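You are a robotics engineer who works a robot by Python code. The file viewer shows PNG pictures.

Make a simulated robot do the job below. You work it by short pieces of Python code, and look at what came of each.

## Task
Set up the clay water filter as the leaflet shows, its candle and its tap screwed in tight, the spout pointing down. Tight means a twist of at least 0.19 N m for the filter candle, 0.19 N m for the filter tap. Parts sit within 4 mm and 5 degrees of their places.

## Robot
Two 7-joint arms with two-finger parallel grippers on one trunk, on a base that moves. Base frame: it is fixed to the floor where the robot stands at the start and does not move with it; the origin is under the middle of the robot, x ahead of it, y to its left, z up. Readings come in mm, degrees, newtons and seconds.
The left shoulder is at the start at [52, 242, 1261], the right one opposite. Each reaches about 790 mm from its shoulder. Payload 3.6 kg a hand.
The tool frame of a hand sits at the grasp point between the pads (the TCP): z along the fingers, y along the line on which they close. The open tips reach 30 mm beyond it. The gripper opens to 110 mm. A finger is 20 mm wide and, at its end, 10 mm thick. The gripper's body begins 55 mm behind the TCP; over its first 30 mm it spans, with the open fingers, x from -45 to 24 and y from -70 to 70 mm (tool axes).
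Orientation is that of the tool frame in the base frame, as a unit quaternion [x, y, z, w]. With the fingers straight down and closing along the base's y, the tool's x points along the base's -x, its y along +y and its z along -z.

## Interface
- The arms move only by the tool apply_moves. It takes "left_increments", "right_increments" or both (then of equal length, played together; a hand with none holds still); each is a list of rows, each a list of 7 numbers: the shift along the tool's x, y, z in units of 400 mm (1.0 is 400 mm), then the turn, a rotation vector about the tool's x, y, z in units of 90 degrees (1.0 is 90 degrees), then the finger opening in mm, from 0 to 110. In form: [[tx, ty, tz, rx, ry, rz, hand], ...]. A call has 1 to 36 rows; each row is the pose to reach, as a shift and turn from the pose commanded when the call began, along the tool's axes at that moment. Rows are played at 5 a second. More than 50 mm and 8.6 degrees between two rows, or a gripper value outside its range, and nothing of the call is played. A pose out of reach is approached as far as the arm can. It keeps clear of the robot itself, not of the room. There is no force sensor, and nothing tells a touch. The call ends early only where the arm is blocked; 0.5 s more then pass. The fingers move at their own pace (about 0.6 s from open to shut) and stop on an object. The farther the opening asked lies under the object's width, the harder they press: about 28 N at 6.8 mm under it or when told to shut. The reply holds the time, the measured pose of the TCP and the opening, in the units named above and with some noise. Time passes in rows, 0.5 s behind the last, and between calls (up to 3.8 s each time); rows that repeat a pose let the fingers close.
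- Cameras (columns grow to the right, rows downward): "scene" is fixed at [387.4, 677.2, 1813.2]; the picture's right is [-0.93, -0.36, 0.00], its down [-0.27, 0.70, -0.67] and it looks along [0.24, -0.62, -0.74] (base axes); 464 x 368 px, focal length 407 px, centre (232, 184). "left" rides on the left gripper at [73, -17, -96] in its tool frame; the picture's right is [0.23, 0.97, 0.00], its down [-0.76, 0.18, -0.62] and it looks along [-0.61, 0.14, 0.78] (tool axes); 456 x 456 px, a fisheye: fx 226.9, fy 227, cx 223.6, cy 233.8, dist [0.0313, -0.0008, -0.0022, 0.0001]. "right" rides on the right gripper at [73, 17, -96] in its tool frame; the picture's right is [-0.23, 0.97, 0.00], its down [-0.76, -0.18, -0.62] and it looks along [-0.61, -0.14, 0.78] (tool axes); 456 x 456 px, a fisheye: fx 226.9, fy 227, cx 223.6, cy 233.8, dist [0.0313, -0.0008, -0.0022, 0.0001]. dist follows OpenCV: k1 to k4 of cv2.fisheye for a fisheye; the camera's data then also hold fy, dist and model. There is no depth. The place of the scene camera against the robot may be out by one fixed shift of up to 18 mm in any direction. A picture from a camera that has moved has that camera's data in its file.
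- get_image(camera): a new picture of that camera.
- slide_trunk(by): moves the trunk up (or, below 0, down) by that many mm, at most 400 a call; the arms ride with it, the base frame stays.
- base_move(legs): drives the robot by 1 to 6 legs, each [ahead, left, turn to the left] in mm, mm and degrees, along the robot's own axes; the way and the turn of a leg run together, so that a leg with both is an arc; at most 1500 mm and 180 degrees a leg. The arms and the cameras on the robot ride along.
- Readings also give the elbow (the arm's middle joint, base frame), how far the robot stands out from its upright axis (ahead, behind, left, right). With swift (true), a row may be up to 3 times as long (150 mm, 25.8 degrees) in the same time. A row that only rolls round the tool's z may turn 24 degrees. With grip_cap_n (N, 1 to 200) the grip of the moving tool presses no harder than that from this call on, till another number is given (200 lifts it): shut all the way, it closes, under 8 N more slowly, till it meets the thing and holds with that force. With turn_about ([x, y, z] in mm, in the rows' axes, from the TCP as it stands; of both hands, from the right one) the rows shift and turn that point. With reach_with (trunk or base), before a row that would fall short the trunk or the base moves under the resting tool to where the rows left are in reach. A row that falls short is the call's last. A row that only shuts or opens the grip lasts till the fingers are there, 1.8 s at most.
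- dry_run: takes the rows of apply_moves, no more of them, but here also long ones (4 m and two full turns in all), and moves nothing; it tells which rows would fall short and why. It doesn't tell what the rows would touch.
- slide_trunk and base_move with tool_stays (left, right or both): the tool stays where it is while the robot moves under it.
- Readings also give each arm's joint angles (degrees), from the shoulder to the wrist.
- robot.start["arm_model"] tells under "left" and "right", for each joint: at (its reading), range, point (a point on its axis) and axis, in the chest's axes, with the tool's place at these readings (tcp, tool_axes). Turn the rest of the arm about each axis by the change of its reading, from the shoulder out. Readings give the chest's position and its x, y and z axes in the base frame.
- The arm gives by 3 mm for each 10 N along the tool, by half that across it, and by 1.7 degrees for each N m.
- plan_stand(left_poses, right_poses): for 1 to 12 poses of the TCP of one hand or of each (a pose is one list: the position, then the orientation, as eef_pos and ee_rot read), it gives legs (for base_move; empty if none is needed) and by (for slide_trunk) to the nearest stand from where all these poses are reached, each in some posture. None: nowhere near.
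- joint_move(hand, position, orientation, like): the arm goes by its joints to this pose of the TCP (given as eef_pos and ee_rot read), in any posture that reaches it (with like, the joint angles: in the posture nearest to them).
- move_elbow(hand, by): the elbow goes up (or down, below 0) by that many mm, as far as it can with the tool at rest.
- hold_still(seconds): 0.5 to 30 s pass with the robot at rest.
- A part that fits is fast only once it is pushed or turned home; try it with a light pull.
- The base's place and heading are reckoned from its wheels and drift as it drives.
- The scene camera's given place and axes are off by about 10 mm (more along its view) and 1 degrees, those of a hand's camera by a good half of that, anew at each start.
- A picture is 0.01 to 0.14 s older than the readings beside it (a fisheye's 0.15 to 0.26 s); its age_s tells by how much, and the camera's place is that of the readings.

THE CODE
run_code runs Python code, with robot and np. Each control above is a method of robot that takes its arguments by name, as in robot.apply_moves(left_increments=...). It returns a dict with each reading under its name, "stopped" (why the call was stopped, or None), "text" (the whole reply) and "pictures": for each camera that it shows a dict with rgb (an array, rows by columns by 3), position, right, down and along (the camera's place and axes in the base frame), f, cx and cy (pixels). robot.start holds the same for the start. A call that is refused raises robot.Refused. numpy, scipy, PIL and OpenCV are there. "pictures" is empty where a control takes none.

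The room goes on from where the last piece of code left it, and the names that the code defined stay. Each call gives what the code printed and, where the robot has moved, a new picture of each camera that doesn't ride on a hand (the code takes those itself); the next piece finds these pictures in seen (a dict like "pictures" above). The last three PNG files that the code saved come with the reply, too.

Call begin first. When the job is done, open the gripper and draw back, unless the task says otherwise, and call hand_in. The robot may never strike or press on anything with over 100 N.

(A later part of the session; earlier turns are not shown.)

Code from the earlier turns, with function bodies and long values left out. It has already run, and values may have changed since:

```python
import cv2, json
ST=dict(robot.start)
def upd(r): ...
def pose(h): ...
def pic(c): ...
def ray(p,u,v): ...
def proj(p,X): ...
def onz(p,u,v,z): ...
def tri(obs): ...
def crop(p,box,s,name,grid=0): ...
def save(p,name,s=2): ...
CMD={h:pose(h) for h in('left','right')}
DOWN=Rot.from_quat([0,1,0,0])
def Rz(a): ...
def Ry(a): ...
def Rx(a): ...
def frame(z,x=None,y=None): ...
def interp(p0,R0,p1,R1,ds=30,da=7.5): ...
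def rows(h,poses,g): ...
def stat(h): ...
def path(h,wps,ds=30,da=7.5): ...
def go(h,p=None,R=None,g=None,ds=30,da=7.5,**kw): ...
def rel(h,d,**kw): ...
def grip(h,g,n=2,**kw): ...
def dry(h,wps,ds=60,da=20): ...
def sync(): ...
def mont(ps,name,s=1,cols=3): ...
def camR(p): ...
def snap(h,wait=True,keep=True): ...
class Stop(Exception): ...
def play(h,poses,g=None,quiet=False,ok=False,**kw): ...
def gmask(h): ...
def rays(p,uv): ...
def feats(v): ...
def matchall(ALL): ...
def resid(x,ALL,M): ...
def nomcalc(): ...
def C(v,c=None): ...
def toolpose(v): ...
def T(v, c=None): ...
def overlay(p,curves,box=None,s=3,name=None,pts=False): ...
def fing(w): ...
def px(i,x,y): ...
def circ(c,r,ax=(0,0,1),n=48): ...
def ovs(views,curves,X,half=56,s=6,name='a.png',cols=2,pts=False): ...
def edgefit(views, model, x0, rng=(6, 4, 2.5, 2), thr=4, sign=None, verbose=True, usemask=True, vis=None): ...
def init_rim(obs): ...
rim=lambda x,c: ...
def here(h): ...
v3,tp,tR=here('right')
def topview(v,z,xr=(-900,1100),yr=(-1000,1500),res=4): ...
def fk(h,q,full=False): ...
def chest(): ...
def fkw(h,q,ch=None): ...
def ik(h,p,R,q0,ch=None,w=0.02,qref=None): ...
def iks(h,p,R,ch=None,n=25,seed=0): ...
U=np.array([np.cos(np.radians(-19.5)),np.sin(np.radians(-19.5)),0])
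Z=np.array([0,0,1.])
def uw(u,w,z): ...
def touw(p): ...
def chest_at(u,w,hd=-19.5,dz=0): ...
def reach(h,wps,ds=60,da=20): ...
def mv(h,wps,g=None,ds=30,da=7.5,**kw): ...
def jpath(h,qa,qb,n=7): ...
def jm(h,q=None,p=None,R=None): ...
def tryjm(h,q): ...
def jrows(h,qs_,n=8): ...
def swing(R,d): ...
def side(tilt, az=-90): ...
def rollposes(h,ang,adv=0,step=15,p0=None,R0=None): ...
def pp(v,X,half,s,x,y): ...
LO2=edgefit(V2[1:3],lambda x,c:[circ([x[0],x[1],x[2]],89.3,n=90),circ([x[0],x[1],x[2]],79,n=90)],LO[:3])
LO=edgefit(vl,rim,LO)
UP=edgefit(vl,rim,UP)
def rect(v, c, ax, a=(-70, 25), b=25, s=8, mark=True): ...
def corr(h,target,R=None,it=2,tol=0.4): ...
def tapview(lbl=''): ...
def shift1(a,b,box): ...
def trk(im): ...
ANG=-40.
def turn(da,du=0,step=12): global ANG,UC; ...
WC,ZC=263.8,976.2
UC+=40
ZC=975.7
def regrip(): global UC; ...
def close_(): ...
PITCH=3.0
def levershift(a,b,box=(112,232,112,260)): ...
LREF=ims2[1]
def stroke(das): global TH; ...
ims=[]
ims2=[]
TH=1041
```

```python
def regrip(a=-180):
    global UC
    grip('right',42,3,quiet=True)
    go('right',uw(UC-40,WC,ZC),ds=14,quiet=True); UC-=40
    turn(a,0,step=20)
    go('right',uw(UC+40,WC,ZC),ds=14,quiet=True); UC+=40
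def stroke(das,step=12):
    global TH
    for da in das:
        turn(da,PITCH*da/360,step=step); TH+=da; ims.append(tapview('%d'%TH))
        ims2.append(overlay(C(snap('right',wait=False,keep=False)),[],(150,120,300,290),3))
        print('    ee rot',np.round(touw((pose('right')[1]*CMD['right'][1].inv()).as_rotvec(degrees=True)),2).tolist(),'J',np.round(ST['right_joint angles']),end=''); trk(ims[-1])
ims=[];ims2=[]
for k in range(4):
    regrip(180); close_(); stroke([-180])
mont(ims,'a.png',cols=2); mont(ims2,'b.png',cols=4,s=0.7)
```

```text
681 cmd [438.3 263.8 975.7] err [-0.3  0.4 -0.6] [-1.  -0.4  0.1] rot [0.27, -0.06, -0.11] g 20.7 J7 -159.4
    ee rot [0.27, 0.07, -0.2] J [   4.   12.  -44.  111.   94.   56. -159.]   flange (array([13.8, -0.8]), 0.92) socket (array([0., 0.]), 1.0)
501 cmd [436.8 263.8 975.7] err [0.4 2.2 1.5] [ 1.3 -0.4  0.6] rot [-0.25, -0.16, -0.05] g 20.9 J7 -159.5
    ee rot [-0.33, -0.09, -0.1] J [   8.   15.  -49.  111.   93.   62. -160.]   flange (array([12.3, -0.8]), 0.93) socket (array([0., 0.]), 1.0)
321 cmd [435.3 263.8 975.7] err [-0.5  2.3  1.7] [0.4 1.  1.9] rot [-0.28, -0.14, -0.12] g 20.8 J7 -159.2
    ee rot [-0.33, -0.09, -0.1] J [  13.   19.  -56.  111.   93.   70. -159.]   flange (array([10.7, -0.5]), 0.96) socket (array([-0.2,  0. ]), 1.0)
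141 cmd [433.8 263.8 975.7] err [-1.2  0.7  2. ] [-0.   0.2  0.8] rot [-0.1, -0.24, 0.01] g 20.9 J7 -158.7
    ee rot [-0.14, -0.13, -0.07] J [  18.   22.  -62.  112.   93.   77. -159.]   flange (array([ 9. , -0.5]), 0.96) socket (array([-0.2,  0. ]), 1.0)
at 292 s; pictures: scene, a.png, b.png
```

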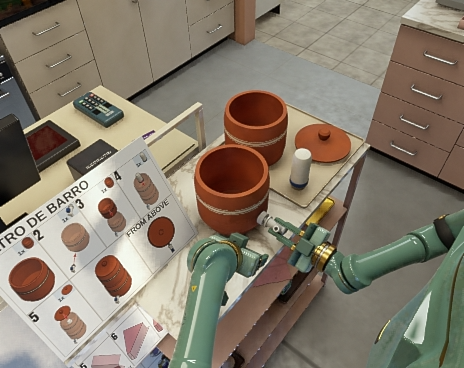

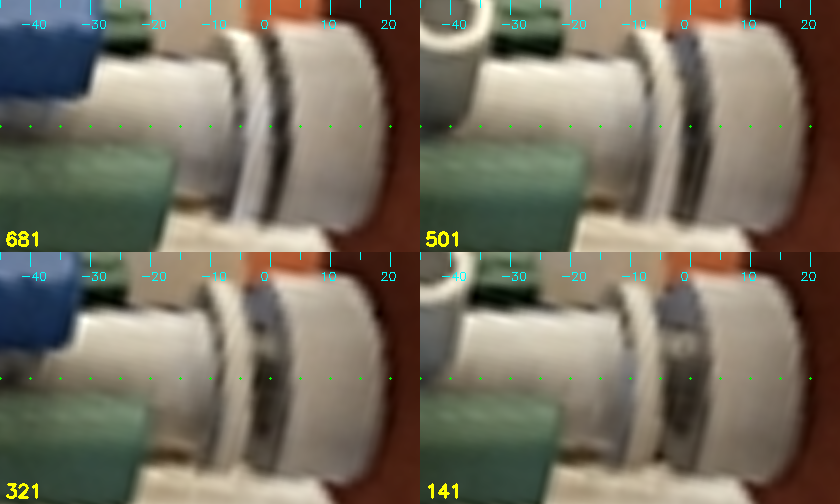

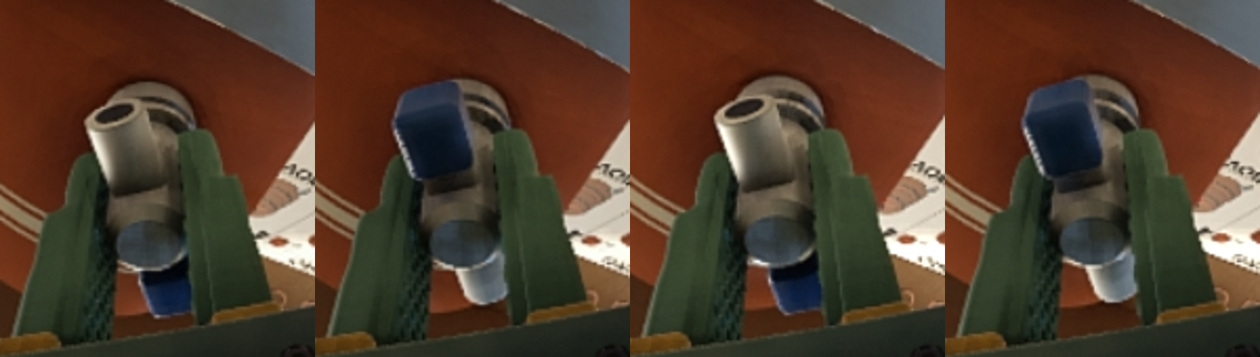

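```python
ims=[];ims2=[]
regrip(180); close_(); stroke([-141,-30,-19])
turn(0,-2.5); stroke([0])
mont(ims,'a.png',cols=2); mont(ims2,'b.png',cols=4,s=0.7)
```

```text
0 cmd [432.6 263.8 975.7] err [ 0.2 -0.3  1. ] [-0.   0.9 -0.6] rot [-0.27, -0.16, -0.12] g 20.9 J7 -119.3
    ee rot [-0.23, -0.12, -0.13] J [  23.   24.  -68.  112.   93.   83. -119.]   flange (array([ 8. , -0.5]), 0.96) socket (array([0., 0.]), 1.0)
-30 cmd [432.4 263.8 975.7] err [-0.6  0.8  0.8] [ 0.   1.  -0.6] rot [0.01, -0.04, -0.09] g 20.9 J7 -149.2
    ee rot [-0.03, 0.0, 0.02] J [  23.   24.  -68.  112.   93.   83. -149.]   flange (array([ 7.3, -0.5]), 0.97) socket (array([-0.3,  0. ]), 1.0)
-49 cmd [432.2 263.8 975.7] err [-0.5 -0.2  0.8] [-1.  -0.8  1.3] rot [-0.06, -0.25, 0.18] g 20.9 J7 -167.7
    ee rot [-0.13, -0.2, 0.26] J [  24.   25.  -69.  112.   93.   84. -168.]   flange (array([ 7. , -0.8]), 0.96) socket (array([-0.2,  0. ]), 1.0)
-49 cmd [429.7 263.8 975.7] err [-1.5  0.3 -0.3] [-0.2  0.6 -1.1] rot [0.02, -0.06, 0.08] g 20.9 J7 -168.0
    ee rot [0.03, -0.02, 0.01] J [  23.   25.  -69.  112.   93.   84. -168.]   flange (array([ 4.5, -1. ]), 0.96) socket (array([-0.2, -0.2]), 1.0)
at 307 s; pictures: scene, a.png, b.png
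```

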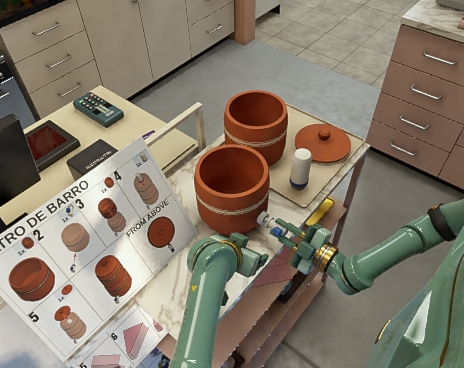

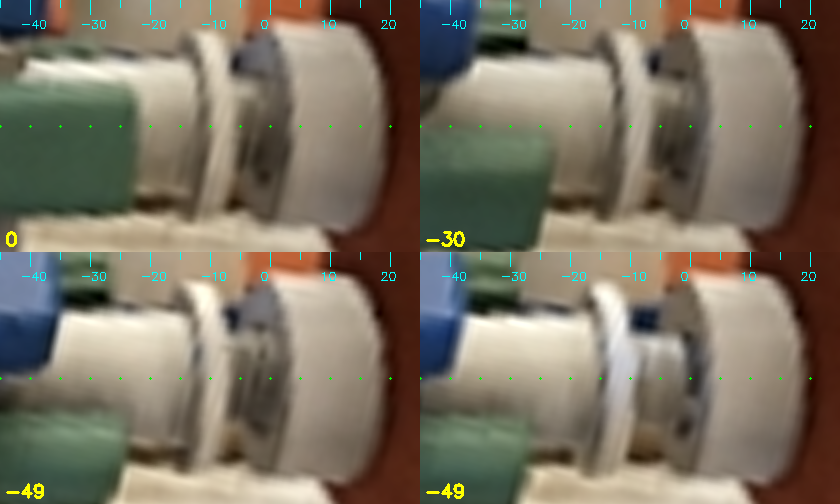

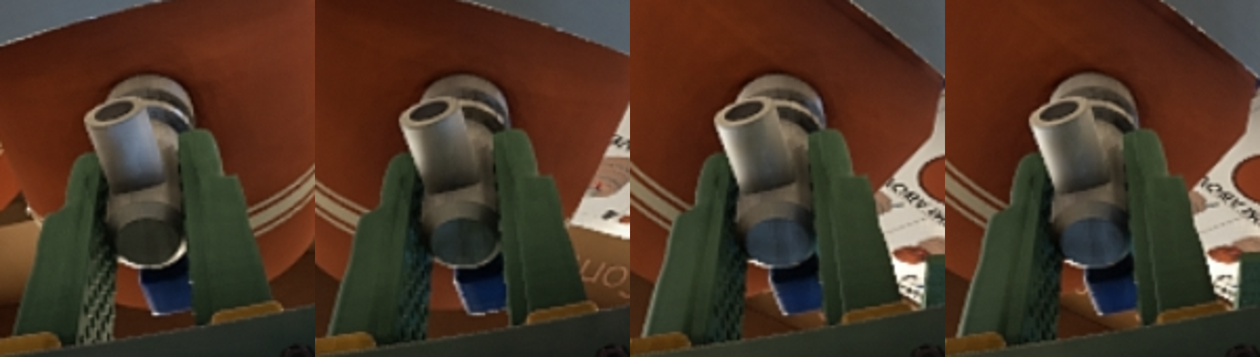

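```python
turn(0,-8); turn(49,0); TH=0
vn=snap('right',keep=False)
mont([overlay(C(v),[],(180,150,260,280),8) for v in(v3,vn)],'a.png',cols=2)
```

```text
at 310 s; pictures: scene, a.png
```

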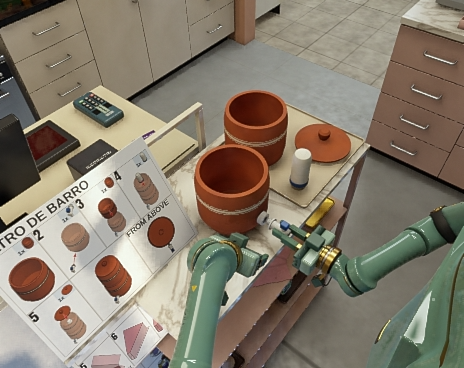

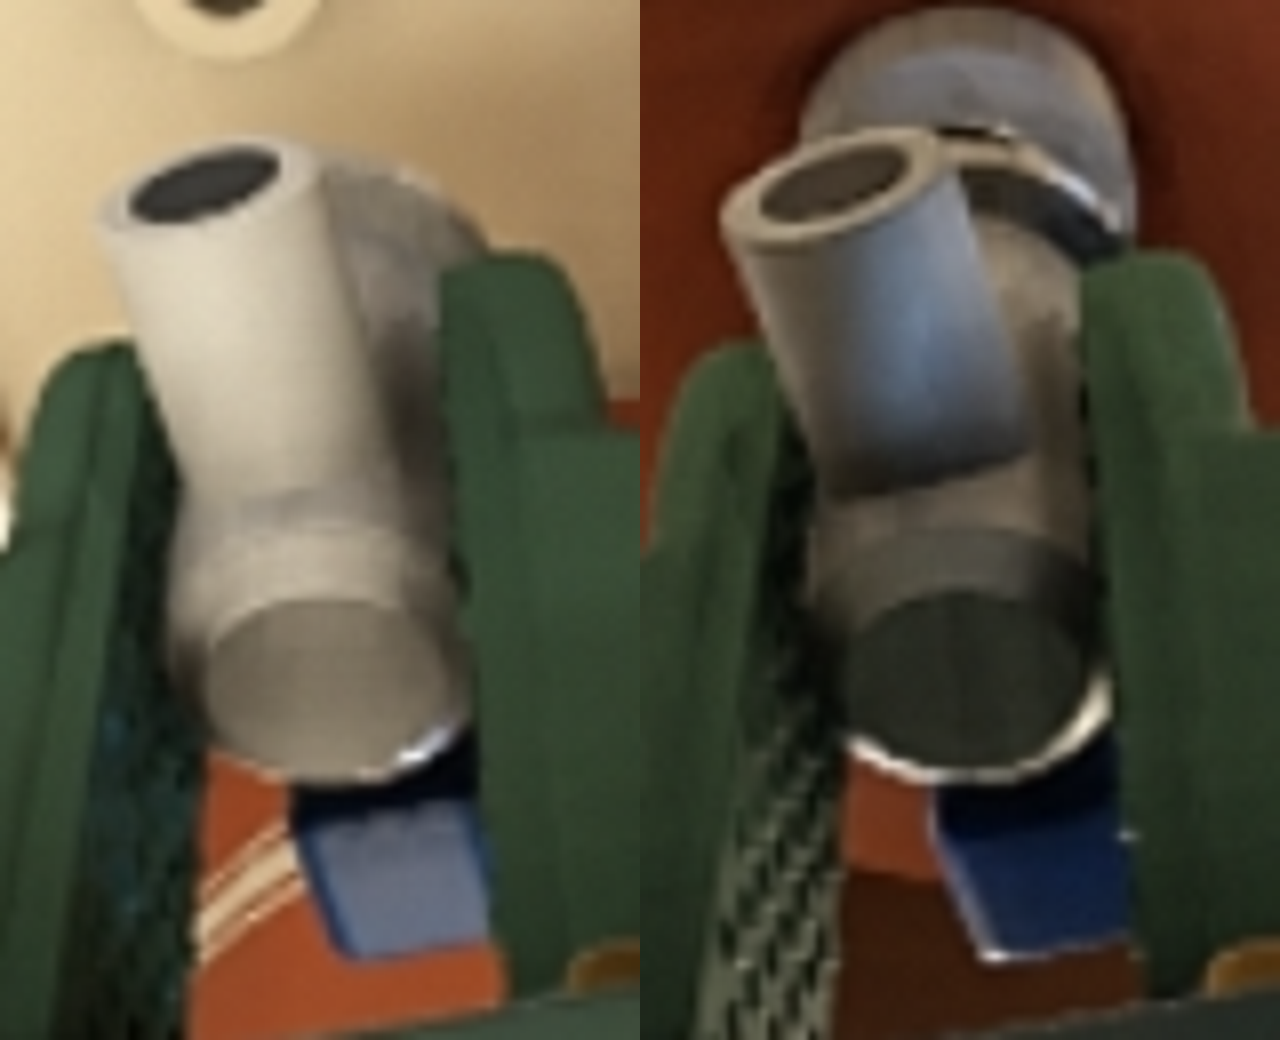

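```python
ims=[];ims2=[]
ZC=976.0
turn(2,0); TH=2
for u in (429,433,435):
    go('right',uw(u,WC,ZC),ds=1.5,quiet=True); UC=u; stroke([0])
PITCH=1.0; stroke([40,48,90,90]); PITCH=3.0
mont(ims,'a.png',cols=3)
```

```text
2 cmd [429.  263.8 976. ] err [-0.8  0.9  0.8] [-1.2  0.2  1.1] rot [0.02, -0.09, -0.11] g 20.9 J7 -117.6
    ee rot [-0.01, -0.07, -0.05] J [  22.   24.  -68.  112.   92.   84. -118.]   flange (array([ 4. , -0.3]), 0.96) socket (array([0., 0.]), 1.0)
2 cmd [433.  263.8 976. ] err [-2.  -1.1  0.1] [-2.7  0.6  0. ] rot [-0.0, -0.02, -0.21] g 20.9 J7 -117.3
    ee rot [0.05, 0.03, -0.12] J [  23.   24.  -68.  112.   93.   84. -117.]   flange (array([ 7.3, -0.7]), 0.95) socket (array([-0.2, -0.2]), 1.0)
2 cmd [435.  263.8 976. ] err [-4.  -1.2  0.1] [-4.6  0.5  0. ] rot [0.01, -0.02, -0.19] g 20.9 J7 -117.2
    ee rot [-0.11, -0.0, -0.12] J [  23.   24.  -68.  112.   93.   84. -117.]   flange (array([ 8. , -0.8]), 0.95) socket (array([ 0.2, -0.2]), 1.0)
42 cmd [435.1 263.8 976. ] err [-3.8 -1.   0.7] [-3.4  0.4 -0.4] rot [0.07, -0.01, -0.22] g 20.9 J7 -77.2
    ee rot [-0.03, 0.01, -0.29] J [ 22.  24. -67. 111.  93.  83. -77.]   flange (array([ 8.7, -1.2]), 0.94) socket (array([ 0.7, -0.3]), 0.99)
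90 cmd [435.2 263.8 976. ] err [-2.5  0.  -0.3] [-2.6  0.5  0. ] rot [0.04, 0.04, -0.36] g 20.9 J7 -29.5
    ee rot [-0.11, -0.02, -0.31] J [ 21.  24. -66. 111.  93.  82. -30.]   flange (array([ 9.2, -1.2]), 0.94) socket (array([ 0.8, -0.5]), 0.99)
180 cmd [435.5 263.8 976. ] err [-1.7  0.4 -1. ] [-2.   0.8 -1.2] rot [0.08, -0.05, -0.31] g 20.9 J7 60.7
    ee rot [0.07, 0.09, -0.29] J [ 20.  23. -64. 111.  93.  79.  61.]   flange (array([10.2, -0.7]), 0.96) socket (array([ 1.2, -0.3]), 1.0)
270 cmd [435.7 263.8 976. ] err [-1.8  2.1 -0.6] [-0.8  0.2  0.7] rot [0.08, -0.0, -0.12] g 20.9 J7 150.7
    ee rot [0.11, 0.02, -0.18] J [ 18.  22. -62. 111.  93.  77. 151.]   flange (array([10.8, -0.7]), 0.94) socket (array([0.8, 0. ]), 0.99)
at 324 s; pictures: scene, a.png
```

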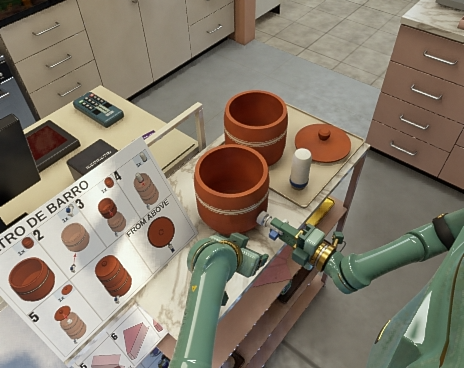

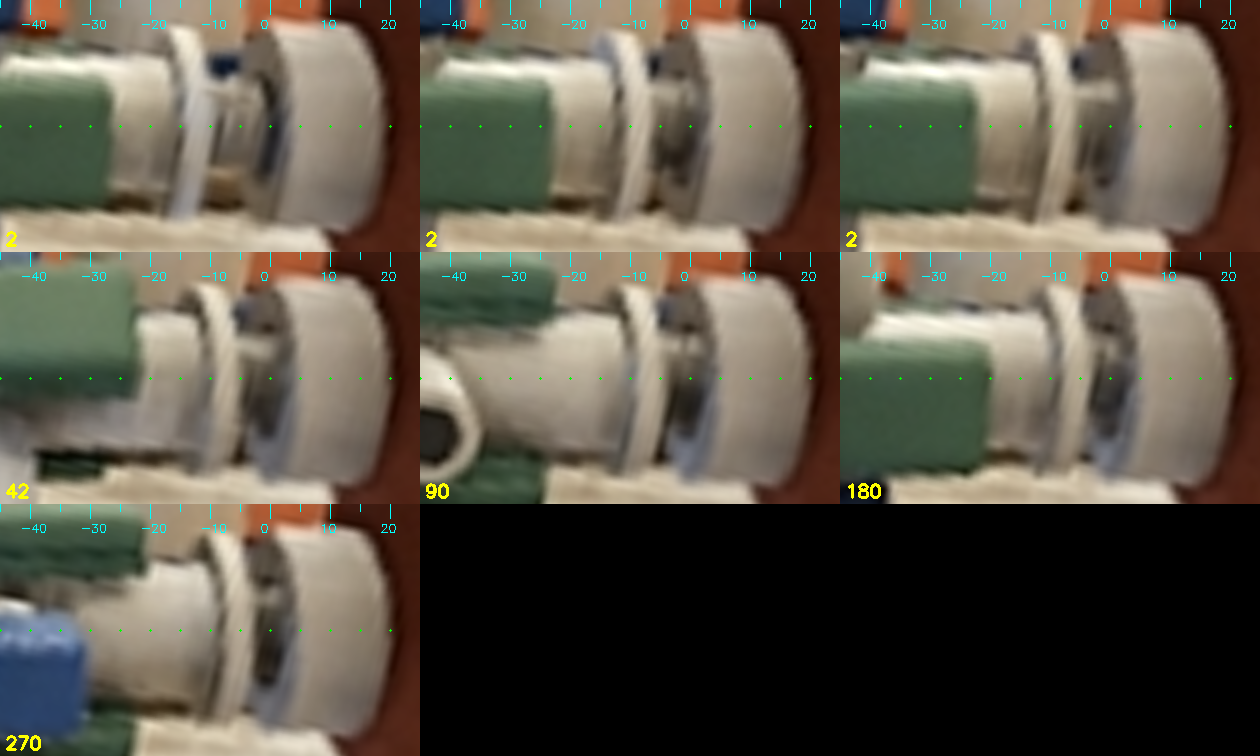

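```python
ims=[];ims2=[]
ZC=975.7; turn(0,-0.7)
for k in range(4):
    regrip(-180); close_(); stroke([180])
mont(ims,'a.png',cols=2); mont(ims2,'b.png',cols=4,s=0.7)
```

```text
450 cmd [436.5 263.8 975.7] err [-2.2  1.2  0.4] [-1.  -0.3  1.2] rot [-0.15, 0.03, -0.11] g 20.9 J7 149.9
    ee rot [-0.16, -0.09, -0.13] J [ 12.  19. -55. 111.  93.  70. 150.]   flange (array([12.2, -0.8]), 0.94) socket (array([0.7, 0. ]), 0.99)
630 cmd [438.  263.8 975.7] err [-0.6 -0.1  0.2] [ 0.5 -0.8  0.4] rot [0.03, -0.06, -0.2] g 21.3 J7 149.7
    ee rot [0.09, 0.13, -0.2] J [  8.  15. -49. 111.  94.  62. 150.]   flange (array([13.7, -1. ]), 0.93) socket (array([0.7, 0. ]), 0.99)
810 cmd [439.5 263.8 975.7] err [-0.1  2.2 -0. ] [0.  1.1 0.1] rot [0.27, -0.11, -0.08] g 21.0 J7 149.8
    ee rot [0.22, -0.25, -0.02] J [  3.  10. -42. 110.  93.  53. 150.]   flange (array([15.5, -1.2]), 0.89) socket (array([0.7, 0. ]), 0.99)
990 cmd [441.  263.8 975.7] err [-1.   2.   1.3] [0.8 1.  0.1] rot [0.35, 0.03, -0.1] g 20.9 J7 148.6
    ee rot [0.34, 0.06, -0.08] J [ -2.   4. -36. 110.  94.  43. 149.]   flange (array([16.8, -0.8]), 0.92) socket (array([0.7, 0. ]), 0.99)
at 372 s; pictures: scene, a.png, b.png
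```

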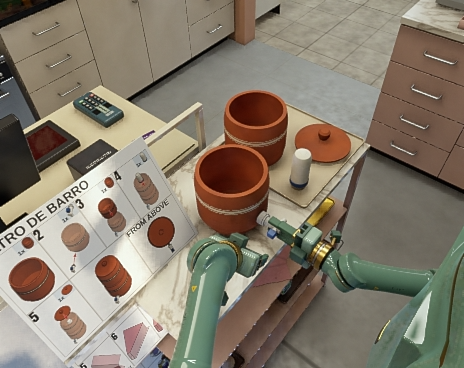

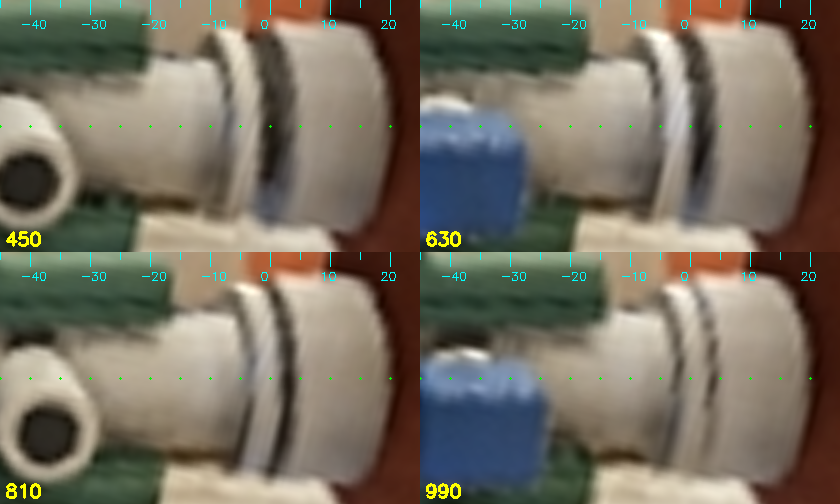

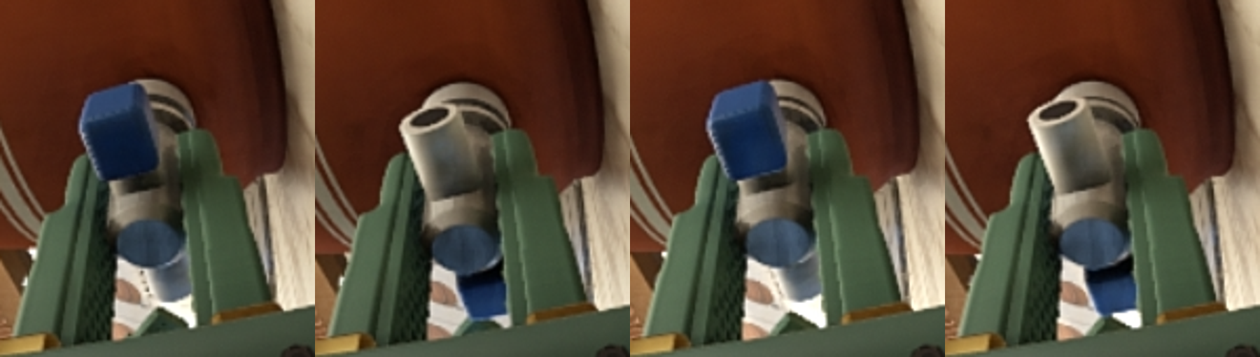

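```python
ims=[];ims2=[]
regrip(-183); TH=987; close_()
for da in (0,40,23,13,7,5,4):
    stroke([da],step=5); print('    lever',levershift(LREF,ims2[-1]))
    e=touw((pose('right')[1]*CMD['right'][1].inv()).as_rotvec(degrees=True))[0]
    if e<-0.55: break
mont(ims,'a.png',cols=3); mont(ims2,'b.png',cols=4,s=0.7)
```

```text
987 cmd [441.  263.8 975.7] err [-0.2  1.3 -1.3] [0.5 0.1 1.2] rot [0.01, 0.19, 0.2] g 20.9 J7 -35.3
    ee rot [0.08, 0.09, 0.38] J [ -3.   3. -34. 110.  95.  42. -35.]   flange (array([17.2, -1.2]), 0.92) socket (array([ 0.8, -0.2]), 0.99)
    lever [3.  0.2]
1027 cmd [441.4 263.8 975.7] err [-0.9  0.7 -0.4] [ 0.4 -0.1  1.7] rot [0.05, -0.08, 0.2] g 20.9 J7 4.8
    ee rot [0.1, -0.07, 0.34] J [ -4.   1. -32. 110.  95.  38.   5.]   flange (array([17.3, -1. ]), 0.92) socket (array([0.5, 0. ]), 0.99)
    lever [ 3.3 -1.7]
1050 cmd [441.6 263.8 975.7] err [-0.8  0.8 -0.1] [1.3 0.1 1.4] rot [-0.08, -0.27, 0.15] g 20.9 J7 28.1
    ee rot [-0.06, -0.3, 0.19] J [ -4.   0. -32. 110.  94.  37.  28.]   flange (array([17.7, -1.2]), 0.93) socket (array([ 0.7, -0.2]), 0.99)
    lever [ 3.4 -2.5]
1063 cmd [441.7 263.8 975.7] err [-1.   0.9  1.1] [1.4 0.  1.4] rot [-0.59, -0.29, 0.11] g 20.9 J7 40.7
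    ee rot [-0.61, -0.31, -0.07] J [ -5.  -1. -31. 110.  94.  36.  41.]   flange (array([17.7, -1. ]), 0.94) socket (array([0.7, 0. ]), 0.99)
    lever [3.8 2.7]
at 387 s; pictures: scene, a.png, b.png
```

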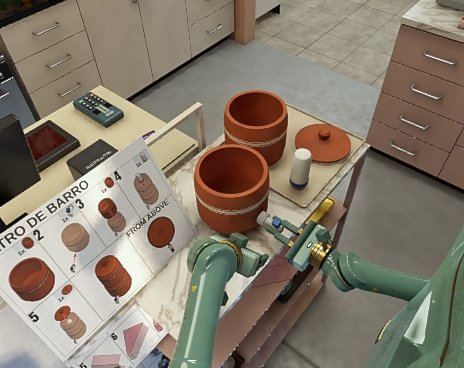

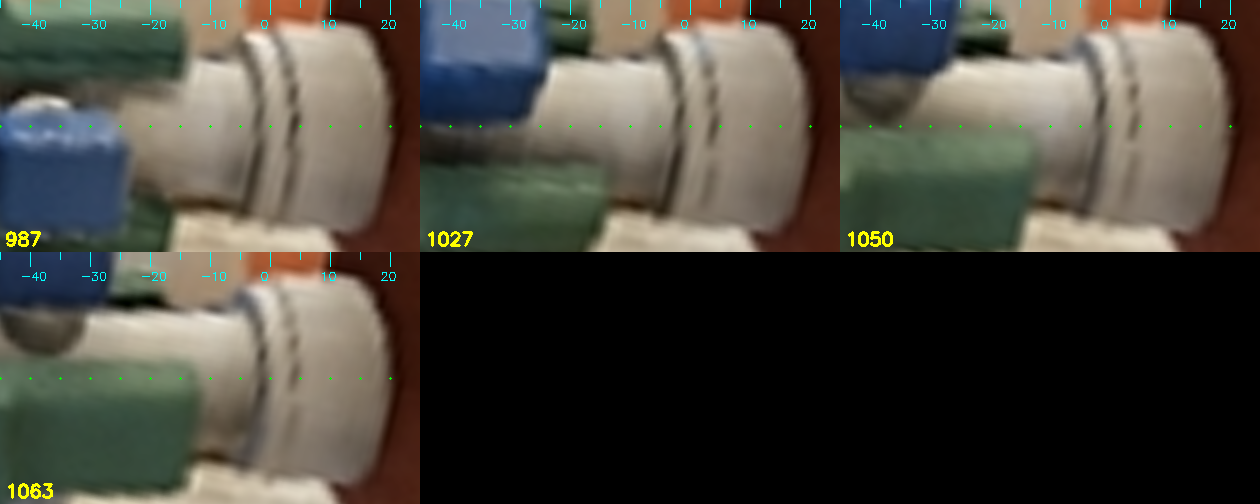

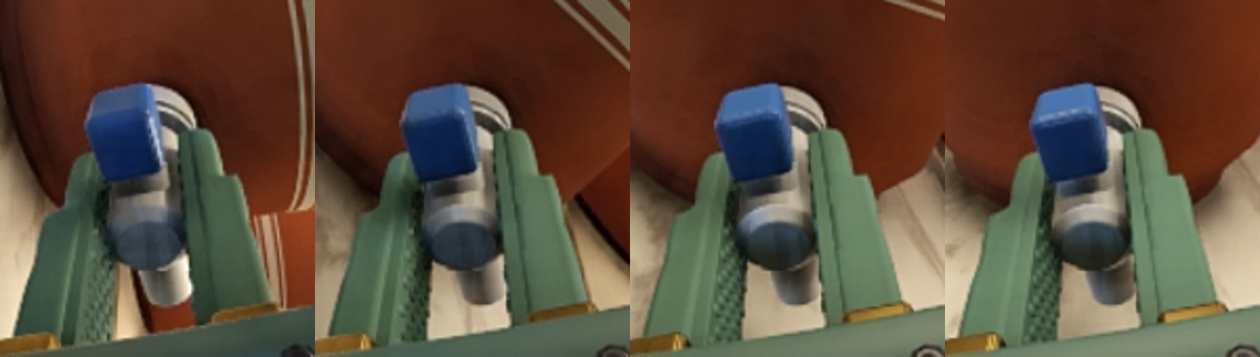

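```python
def levershift2(a,b):
    # left and right edge of lever along a row band
    out=[]
    for im in(a,b):
        m=im.astype(np.float32); f=(m[...,2]-m[...,0]); pr=f[175:195,80:260].mean(0); th=(pr.max()+np.median(np.r_[pr[:15],pr[-15:]]))/2
        i=np.where(pr>th)[0]; out.append((i[0]+i[-1])/6)
    return out[1]-out[0]
print([round(levershift2(LREF,i),1) for i in ims2])
ims=[];ims2=[]
for da in (4,4,3,3):
    stroke([da],step=2); l=levershift(LREF,ims2[-1]); print('    lever',l,levershift2(LREF,ims2[-1]))
    if l[0]<2: break
mont(ims,'a.png',cols=2); mont(ims2,'b.png',cols=4,s=0.7)
```

```text
[np.float64(2.3), np.float64(2.7), np.float64(2.2), np.float64(2.2)]
1067 cmd [441.7 263.8 975.7] err [-0.2  0.4  0.5] [ 1.4 -0.1  1.5] rot [-0.52, -0.27, 0.04] g 20.9 J7 44.6
    ee rot [-0.54, -0.36, -0.05] J [ -5.  -1. -31. 110.  94.  36.  45.]   flange (array([17.7, -1. ]), 0.93) socket (array([0.7, 0. ]), 0.99)
    lever [3.7 2.8] 1.9999999999999964
1071 cmd [441.7 263.8 975.7] err [-0.1  1.4 -0.3] [ 1.3 -0.1  1.5] rot [-0.6, -0.19, -0.03] g 20.9 J7 48.5
    ee rot [-0.74, -0.29, -0.16] J [ -5.  -1. -31. 110.  94.  36.  48.]   flange (array([17.7, -1. ]), 0.94) socket (array([ 0.7, -0.2]), 0.99)
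    lever [3.8 2.9] 2.166666666666668
1074 cmd [441.8 263.8 975.7] err [-0.   0.3  0.5] [ 1.3 -0.1  1.5] rot [-0.59, -0.24, -0.02] g 20.9 J7 51.6
    ee rot [-0.37, -0.27, -0.05] J [ -5.  -1. -31. 110.  94.  36.  52.]   flange (array([17.7, -1. ]), 0.92) socket (array([0.7, 0. ]), 0.99)
    lever [3.8 2.9] 1.8333333333333321
1077 cmd [441.8 263.8 975.7] err [ 0.   1.3 -0. ] [ 1.3 -0.2  1.4] rot [-0.7, -0.27, 0.04] g 20.9 J7 54.5
    ee rot [-0.72, -0.39, -0.04] J [ -5.  -1. -31. 110.  94.  36.  54.]   flange (array([17.7, -0.8]), 0.93) socket (array([0.7, 0. ]), 0.99)
    lever [3.8 2.8] 1.8333333333333321
at 391 s; pictures: scene, a.png, b.png
```

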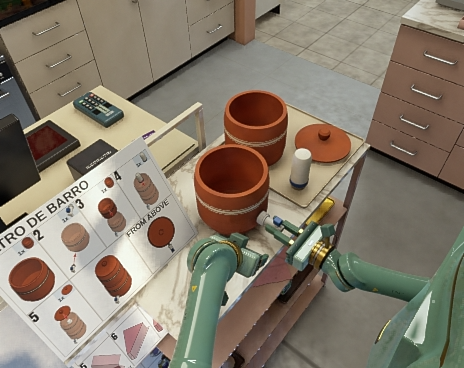

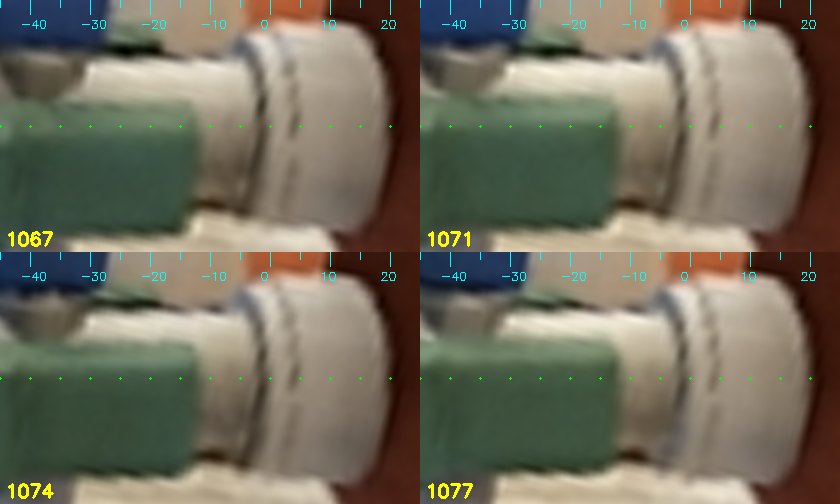

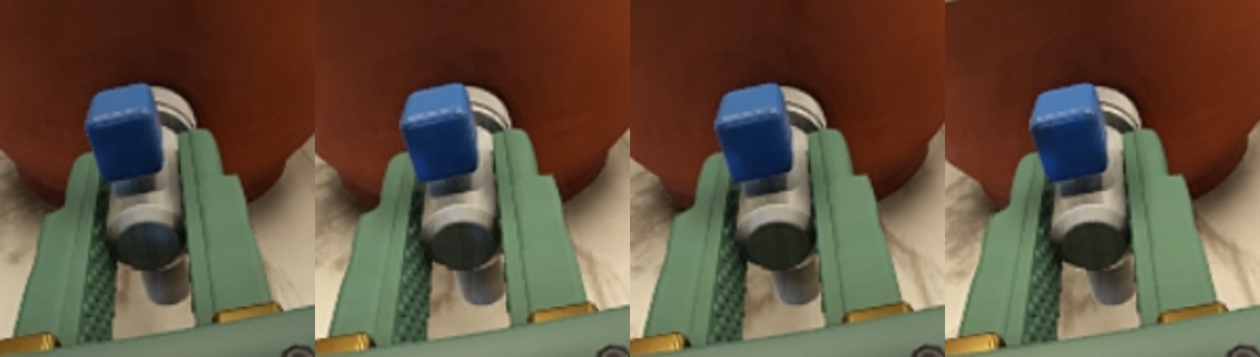

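```python
ims=[];ims2=[]
for da in (2,2):
    stroke([da],step=1); l=levershift(LREF,ims2[-1]); print('    lever',l,levershift2(LREF,ims2[-1]))
    if l[0]<2.8: break
mont(ims2,'b.png',cols=2)
```

```text
1079 cmd [441.8 263.8 975.7] err [-0.4  1.4 -1.2] [ 1.3 -0.2  1.4] rot [-0.55, -0.28, 0.04] g 20.9 J7 56.6
    ee rot [-0.74, -0.38, -0.05] J [ -5.  -1. -31. 110.  94.  36.  57.]   flange (array([18. , -0.8]), 0.93) socket (array([ 1. , -0.2]), 0.99)
    lever [3.8 2.8] 1.9999999999999964
1081 cmd [441.8 263.8 975.7] err [-1.   0.7  1.1] [ 1.4 -0.2  1.3] rot [-0.57, -0.33, -0.09] g 20.9 J7 58.7
    ee rot [-0.71, -0.28, 0.04] J [ -5.  -1. -30. 110.  94.  36.  59.]   flange (array([18. , -0.8]), 0.93) socket (array([ 1. , -0.2]), 0.99)
    lever [3.2 2.6] 1.0
at 394 s; pictures: scene, b.png
```

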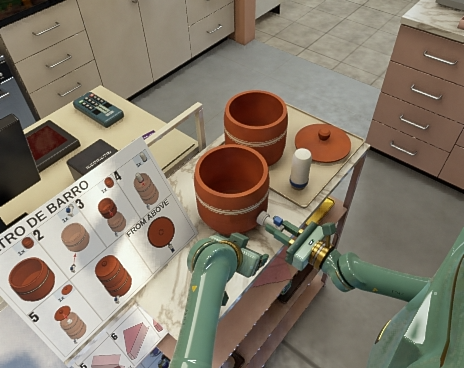

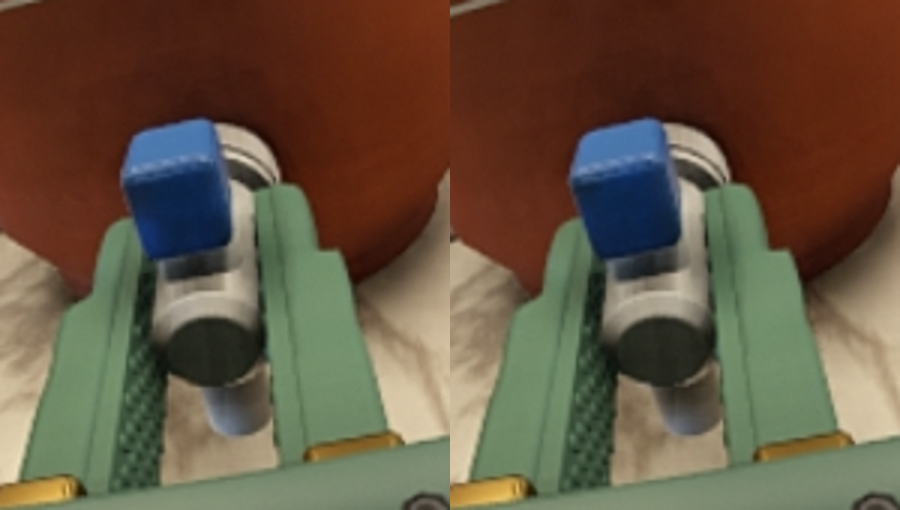

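```python
grip('right',50,3,quiet=True)
go('right',uw(UC-45,WC,ZC),ds=14,quiet=True); UC-=45
grip('right',90,2,quiet=True)
TV=[snap('right',keep=False)]
for a in(-61,-60,-60):
    turn(a,0,step=20); TV.append(snap('right',keep=False))
print(ANG)
ovs([C(v) for v in TV],[[uw(440,263.7,1020),uw(440,263.7,935)]],uw(440,263.7,976.5),56,6,'a.png',2)
```

```text
0.0
at 402 s; pictures: scene, a.png
```

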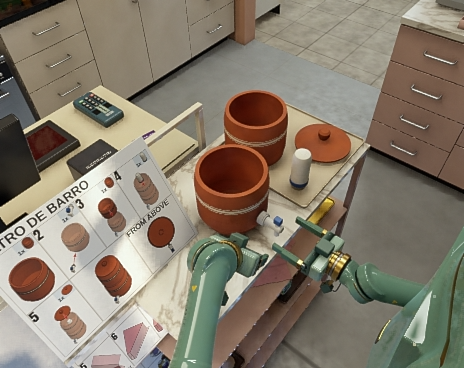

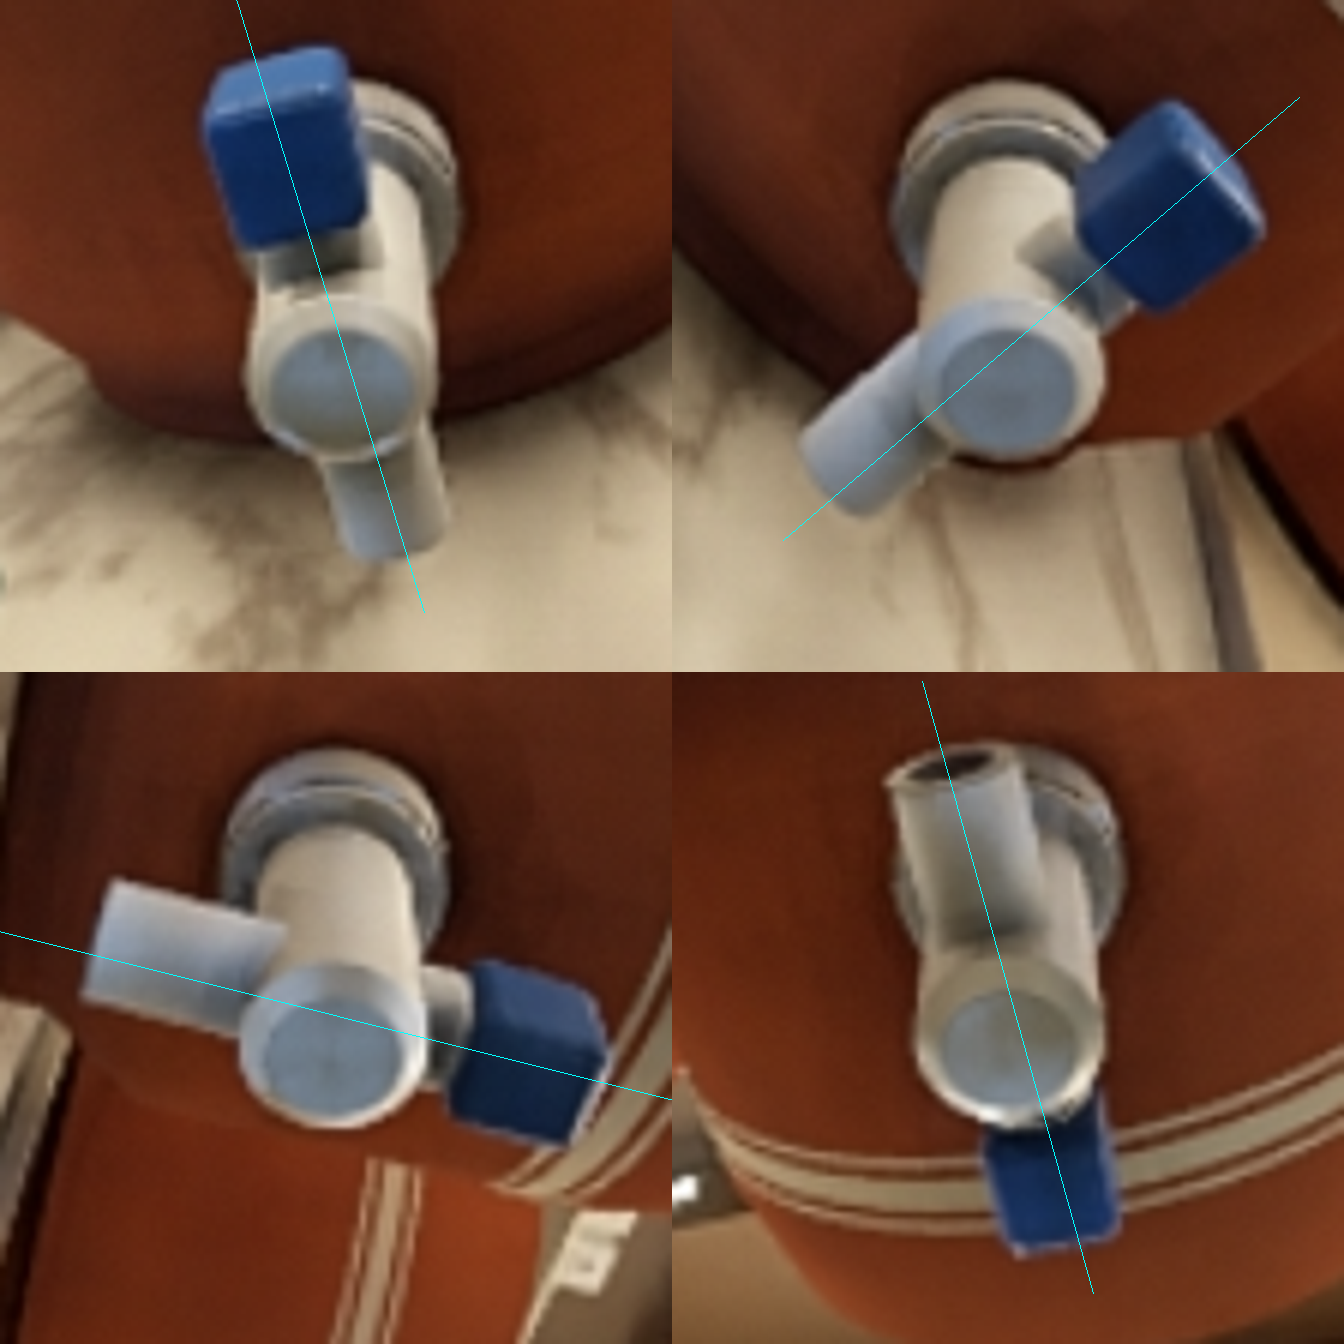

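```python
def prof(v,c,zr=(905,1110),b=115,s=3):
    c=np.array([c[0],c[1],0.]); n=c-v['position']; n[2]=0; n/=np.linalg.norm(n); side_=np.cross(n,Z)
    A_,B_=np.meshgrid(np.arange(-b,b,1/s),np.arange(zr[1],zr[0],-1/s))
    uv=proj(v,c+A_.reshape(-1,1)*side_+B_.reshape(-1,1)*Z).reshape(*A_.shape,2).astype(np.float32)
    im=cv2.remap(v['rgb'],uv[...,0],uv[...,1],cv2.INTER_CUBIC)
    for t in range(-(b//10)*10,b,10):
        x=int((t+b)*s); cv2.line(im,(x,0),(x,8),(0,255,255),1)
        if t%20==0: cv2.putText(im,str(t),(x-10,22),0,0.35,(0,255,255),1)
    for z in range(int(np.ceil(zr[0]/10)*10),int(zr[1]),10):
        y=int((zr[1]-z)*s); cv2.line(im,(0,y),(8,y),(0,255,255),1)
        if z%20==0: cv2.putText(im,str(z),(10,y+4),0,0.35,(0,255,255),1)
    return im
UP2=UP[:3]+(LO2-LO[:3]); print(touw(UP2))
# right hand: camera on the left side, then slide right to look at the upper pot and candle
turn(90,0,step=20)
mv('right',[(uw(385,130,985),Rz(0)*CMD['right'][1])]); PV=[snap('right',keep=False)]
mv('right',[(uw(385,-20,985),None)]); PV.append(snap('right',keep=False))
CA=np.array([506.2,-108.3,1041])
mont([prof(C(v),UP2) for v in PV]+[prof(C(v),CA) for v in PV],'a.png',cols=2)
mont(PV,'b.png',cols=2)
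```

```text
[ 695.8   37.2 1089.3]
right pos [405.5  -6.1 985.2] err [-0.8 -0.1  0.2] rot err [ 0.  -0.2 -0. ] grip 90.1 J [-19, 21, -20, 128, 104, 34, -24] t 404.7
right pos [ 355.9 -146.2  984.3] err [-0.3  1.2 -0.7] rot err [ 0.  -0.2 -0. ] grip 90.1 J [-29, 33, 6, 123, 104, 16, 8] t 406.7
at 407 s; pictures: scene, a.png, b.png
```

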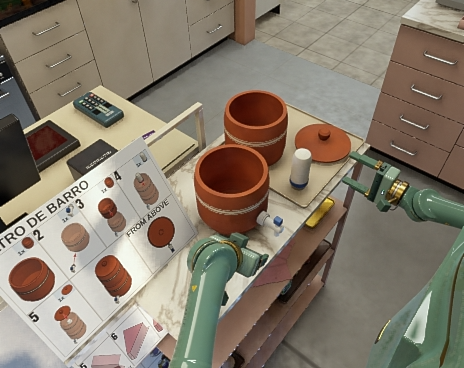

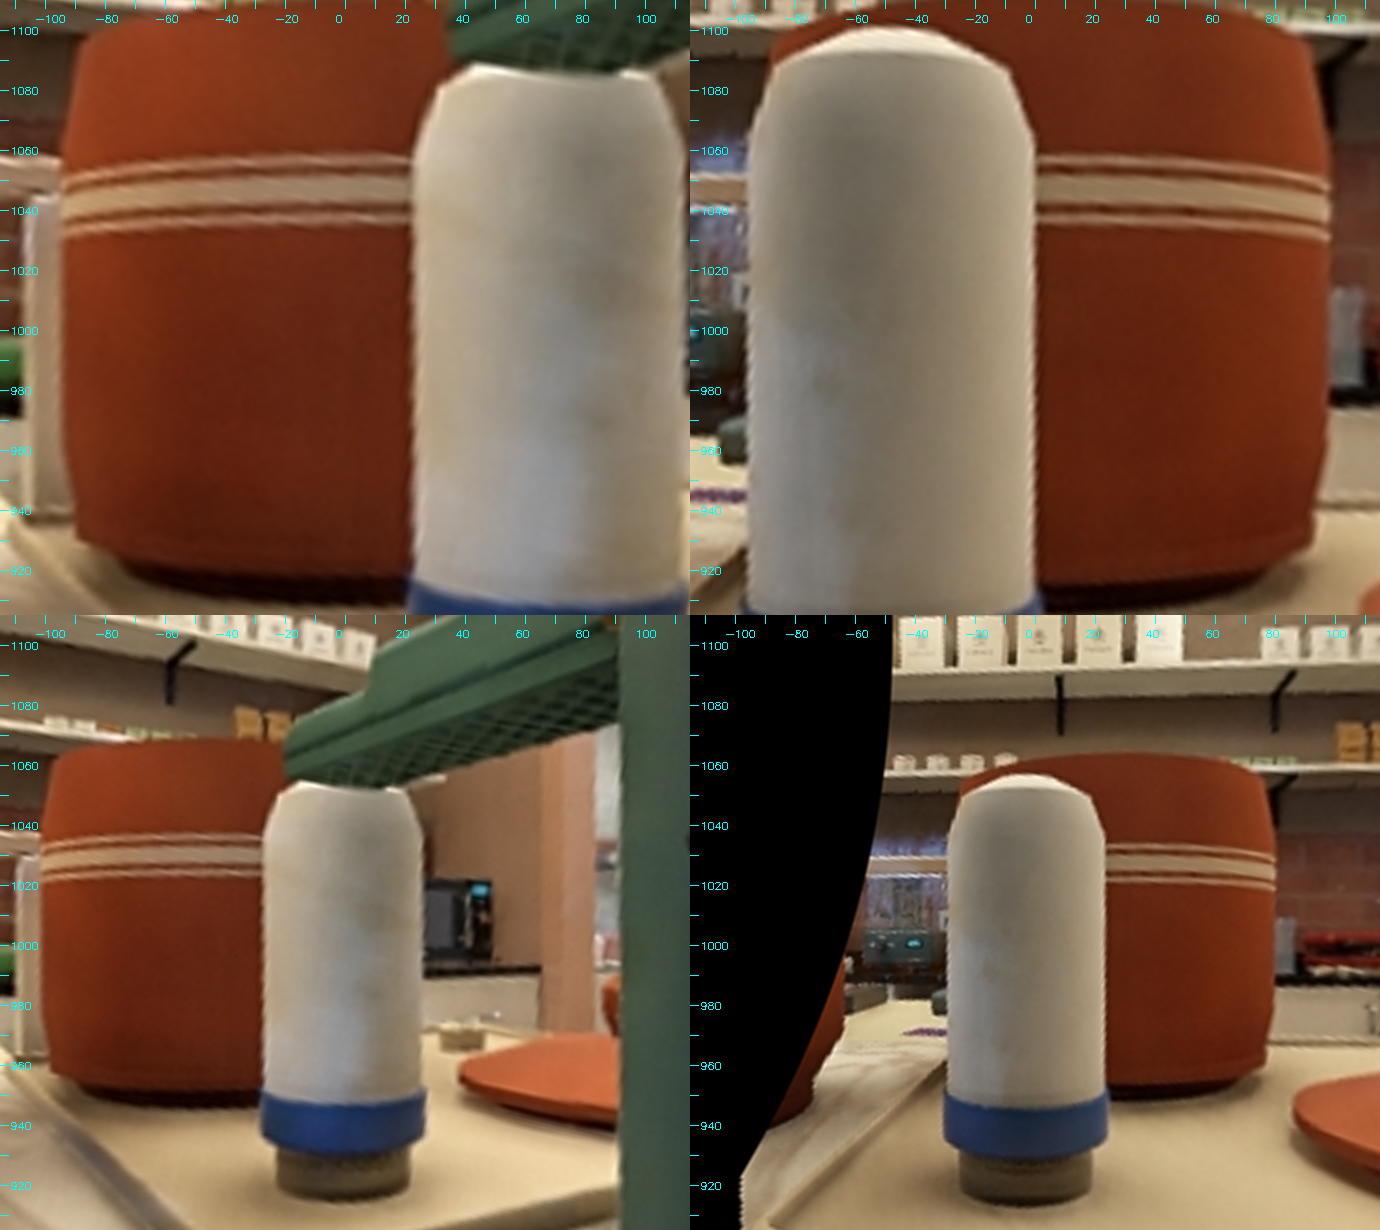

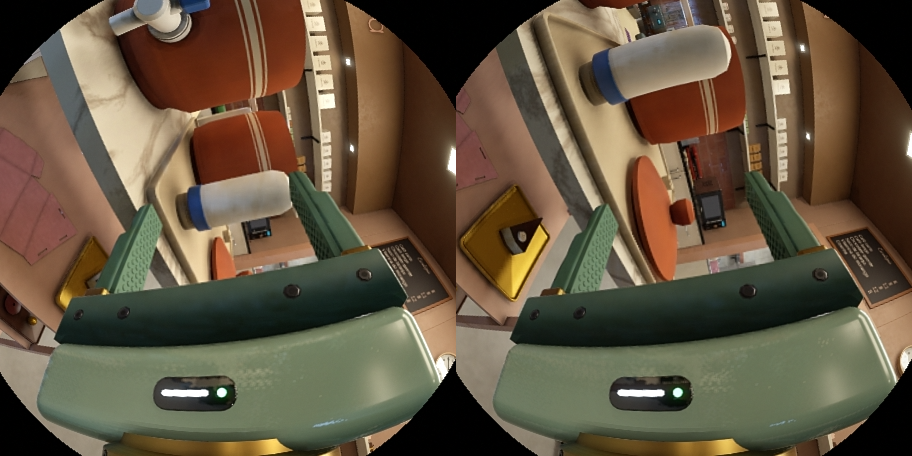

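```python
mv('left',[(uw(430,430,1100),side(25,-60)),(uw(430,480,1230),side(0,-20))],g=60)
p,R=CMD['right']
mv('right',[(uw(400,-20,1100),swing(R,U+0.4*Z)),(uw(450,30,1260),swing(R,U+Z))],g=60)
print(touw(np.array(ST['right_elbow'])))
ch=chest_at(160,140)
for h,wv in(('right',-45),('left',119)):
    for yaw in (0,180):
        R=Rz(-19.5+yaw)*DOWN
        q0=[120,40,-100,80,-100,110,-150+yaw] if h=='right' else [110,35,-85,80,135,-120,70-yaw]
        print(h,yaw,[ (ik(h,uw(u,wv+dw,z),R,q0,ch)[0].round().tolist()) for u,dw,z in((696,0,1089),(598,226,1250))])
```

```text
left pos [ 567.1  309.4 1231.2] err [1.5 0.5 1.2] rot err [-0.2  0.2 -0.1] grip 60.2 J [122, 32, -95, 97, 153, -119, 84] t 409.9
right pos [ 434.9 -122.3 1260.1] err [ 0.7 -0.4  0.1] rot err [-0.1  0.4 -0. ] grip 59.8 J [11, 1, 14, 128, 104, -12, 2] t 412.4
[ 93.7  84.8 948.2]
right 0 [[108.0, 32.0, -107.0, 83.0, -108.0, 98.0, -161.0], [124.0, 2.0, -96.0, 75.0, -99.0, 114.0, -145.0]]
right 180 [[108.0, 32.0, -107.0, 83.0, -108.0, 98.0, 19.0], [124.0, 2.0, -96.0, 75.0, -99.0, 114.0, 35.0]]
left 0 [[99.0, -0.0, -94.0, 59.0, 130.0, -108.0, 94.0], [126.0, 43.0, -99.0, 101.0, 157.0, -122.0, 100.0]]
left 180 [[99.0, -0.0, -94.0, 59.0, 130.0, -108.0, -86.0], [126.0, 43.0, -99.0, 101.0, 157.0, -122.0, -80.0]]
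at 412 s; pictures: scene
```

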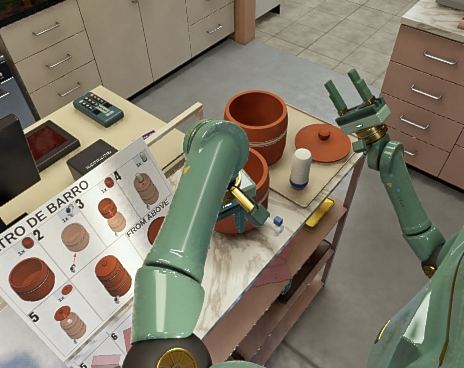

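```python
RD=Rz(-19.5)*DOWN
qa=np.array(ST['right_joint angles'])
pt=uw(430,-20,1270)
q,e=ik('right',pt,RD*Rz(90),[125,45,-100,100,-110,120,-60]); print(q,e)
jpath('right',qa,q)
try: jm('right',q,pt,RD*Rz(90))
except robot.Refused as e: print(e)
```

```text
[ 139.1   56.7 -113.8   91.2 -113.6  129.9 -104.7] 0.00993779679339407
 tcp [ 449.5   29.5 1261. ] dir [71.   0.1 70.4] wrist [ 314.6   29.3 1127.2] elbow [ 93.   86.3 949.6]
 tcp [ 465.9  109.7 1386.8] dir [47.4  4.1 88. ] wrist [ 375.7  101.8 1219.7] elbow [199.3  47.1 996.7]
 tcp [ 388.3  210.  1473.9] dir [-4.4 24.5 96.8] wrist [ 396.5  163.4 1289.9] elbow [ 273.6    8.2 1078.5]
 tcp [ 303.1  303.6 1440.2] dir [-56.5  59.9  56.8] wrist [ 410.4  189.9 1332.2] elbow [ 305.9  -31.1 1176.9]
 tcp [ 315.4  310.  1323.1] dir [-61.   75.7 -23.4] wrist [ 431.3  166.1 1367.5] elbow [ 295.   -70.8 1271.7]
 tcp [ 399.   182.2 1252.5] dir [-24.3  47.8 -84.4] wrist [ 445.3   91.4 1412.9] elbow [ 248.3 -109.6 1344.6]
 tcp [ 430.  -20. 1270.] dir [   0.    0. -100.] wrist [ 430.  -20. 1460.] elbow [ 181.  -145.6 1382.4]
right pos [ 399.5 -162.8 1270. ] err [ 0.8 -0.4  0. ] rot err [-0.2 -0.3 -0.1] grip 59.8 J [139, 57, -114, 91, -114, 130, -105] t 417.1
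at 417 s; pictures: scene
```

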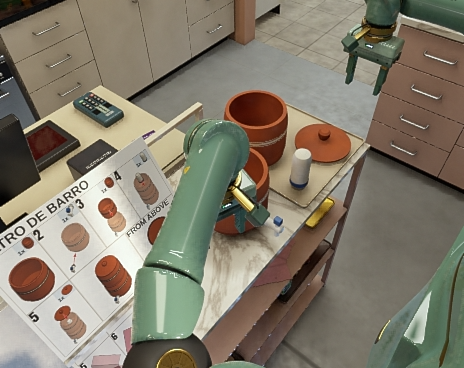

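```python
mv('right',[(uw(430,-20,1260),RD*Rz(135)),(None,RD*Rz(180))])
r=upd(robot.base_move(legs=[[0,-200,0],[170,0,0]])); print(r['stopped'],r['robot x, y, heading'],r['stands out']); sync()
for h in CMD: print(touw(CMD[h][0]))
G=[snap('left',keep=False),snap('right',keep=False)]
mont([overlay(C(v),rim(UP,0)+rim(LO,0),(0,0,456,300),2) for v in G],'a.png',cols=2,s=0.8)
```

```text
right pos [ 398.9 -163.4 1260.9] err [ 0.2 -1.   0.9] rot err [0.2 0.2 0. ] grip 59.8 J [131, 58, -103, 92, -122, 136, -17] t 420.1
None [183.3, 79.5, -19.8] [552.0, 325.0, 449.0, 563.0]
[ 601.4  270.3 1232. ]
[ 599.9 -229.5 1259.5]
at 425 s; pictures: scene, a.png
```

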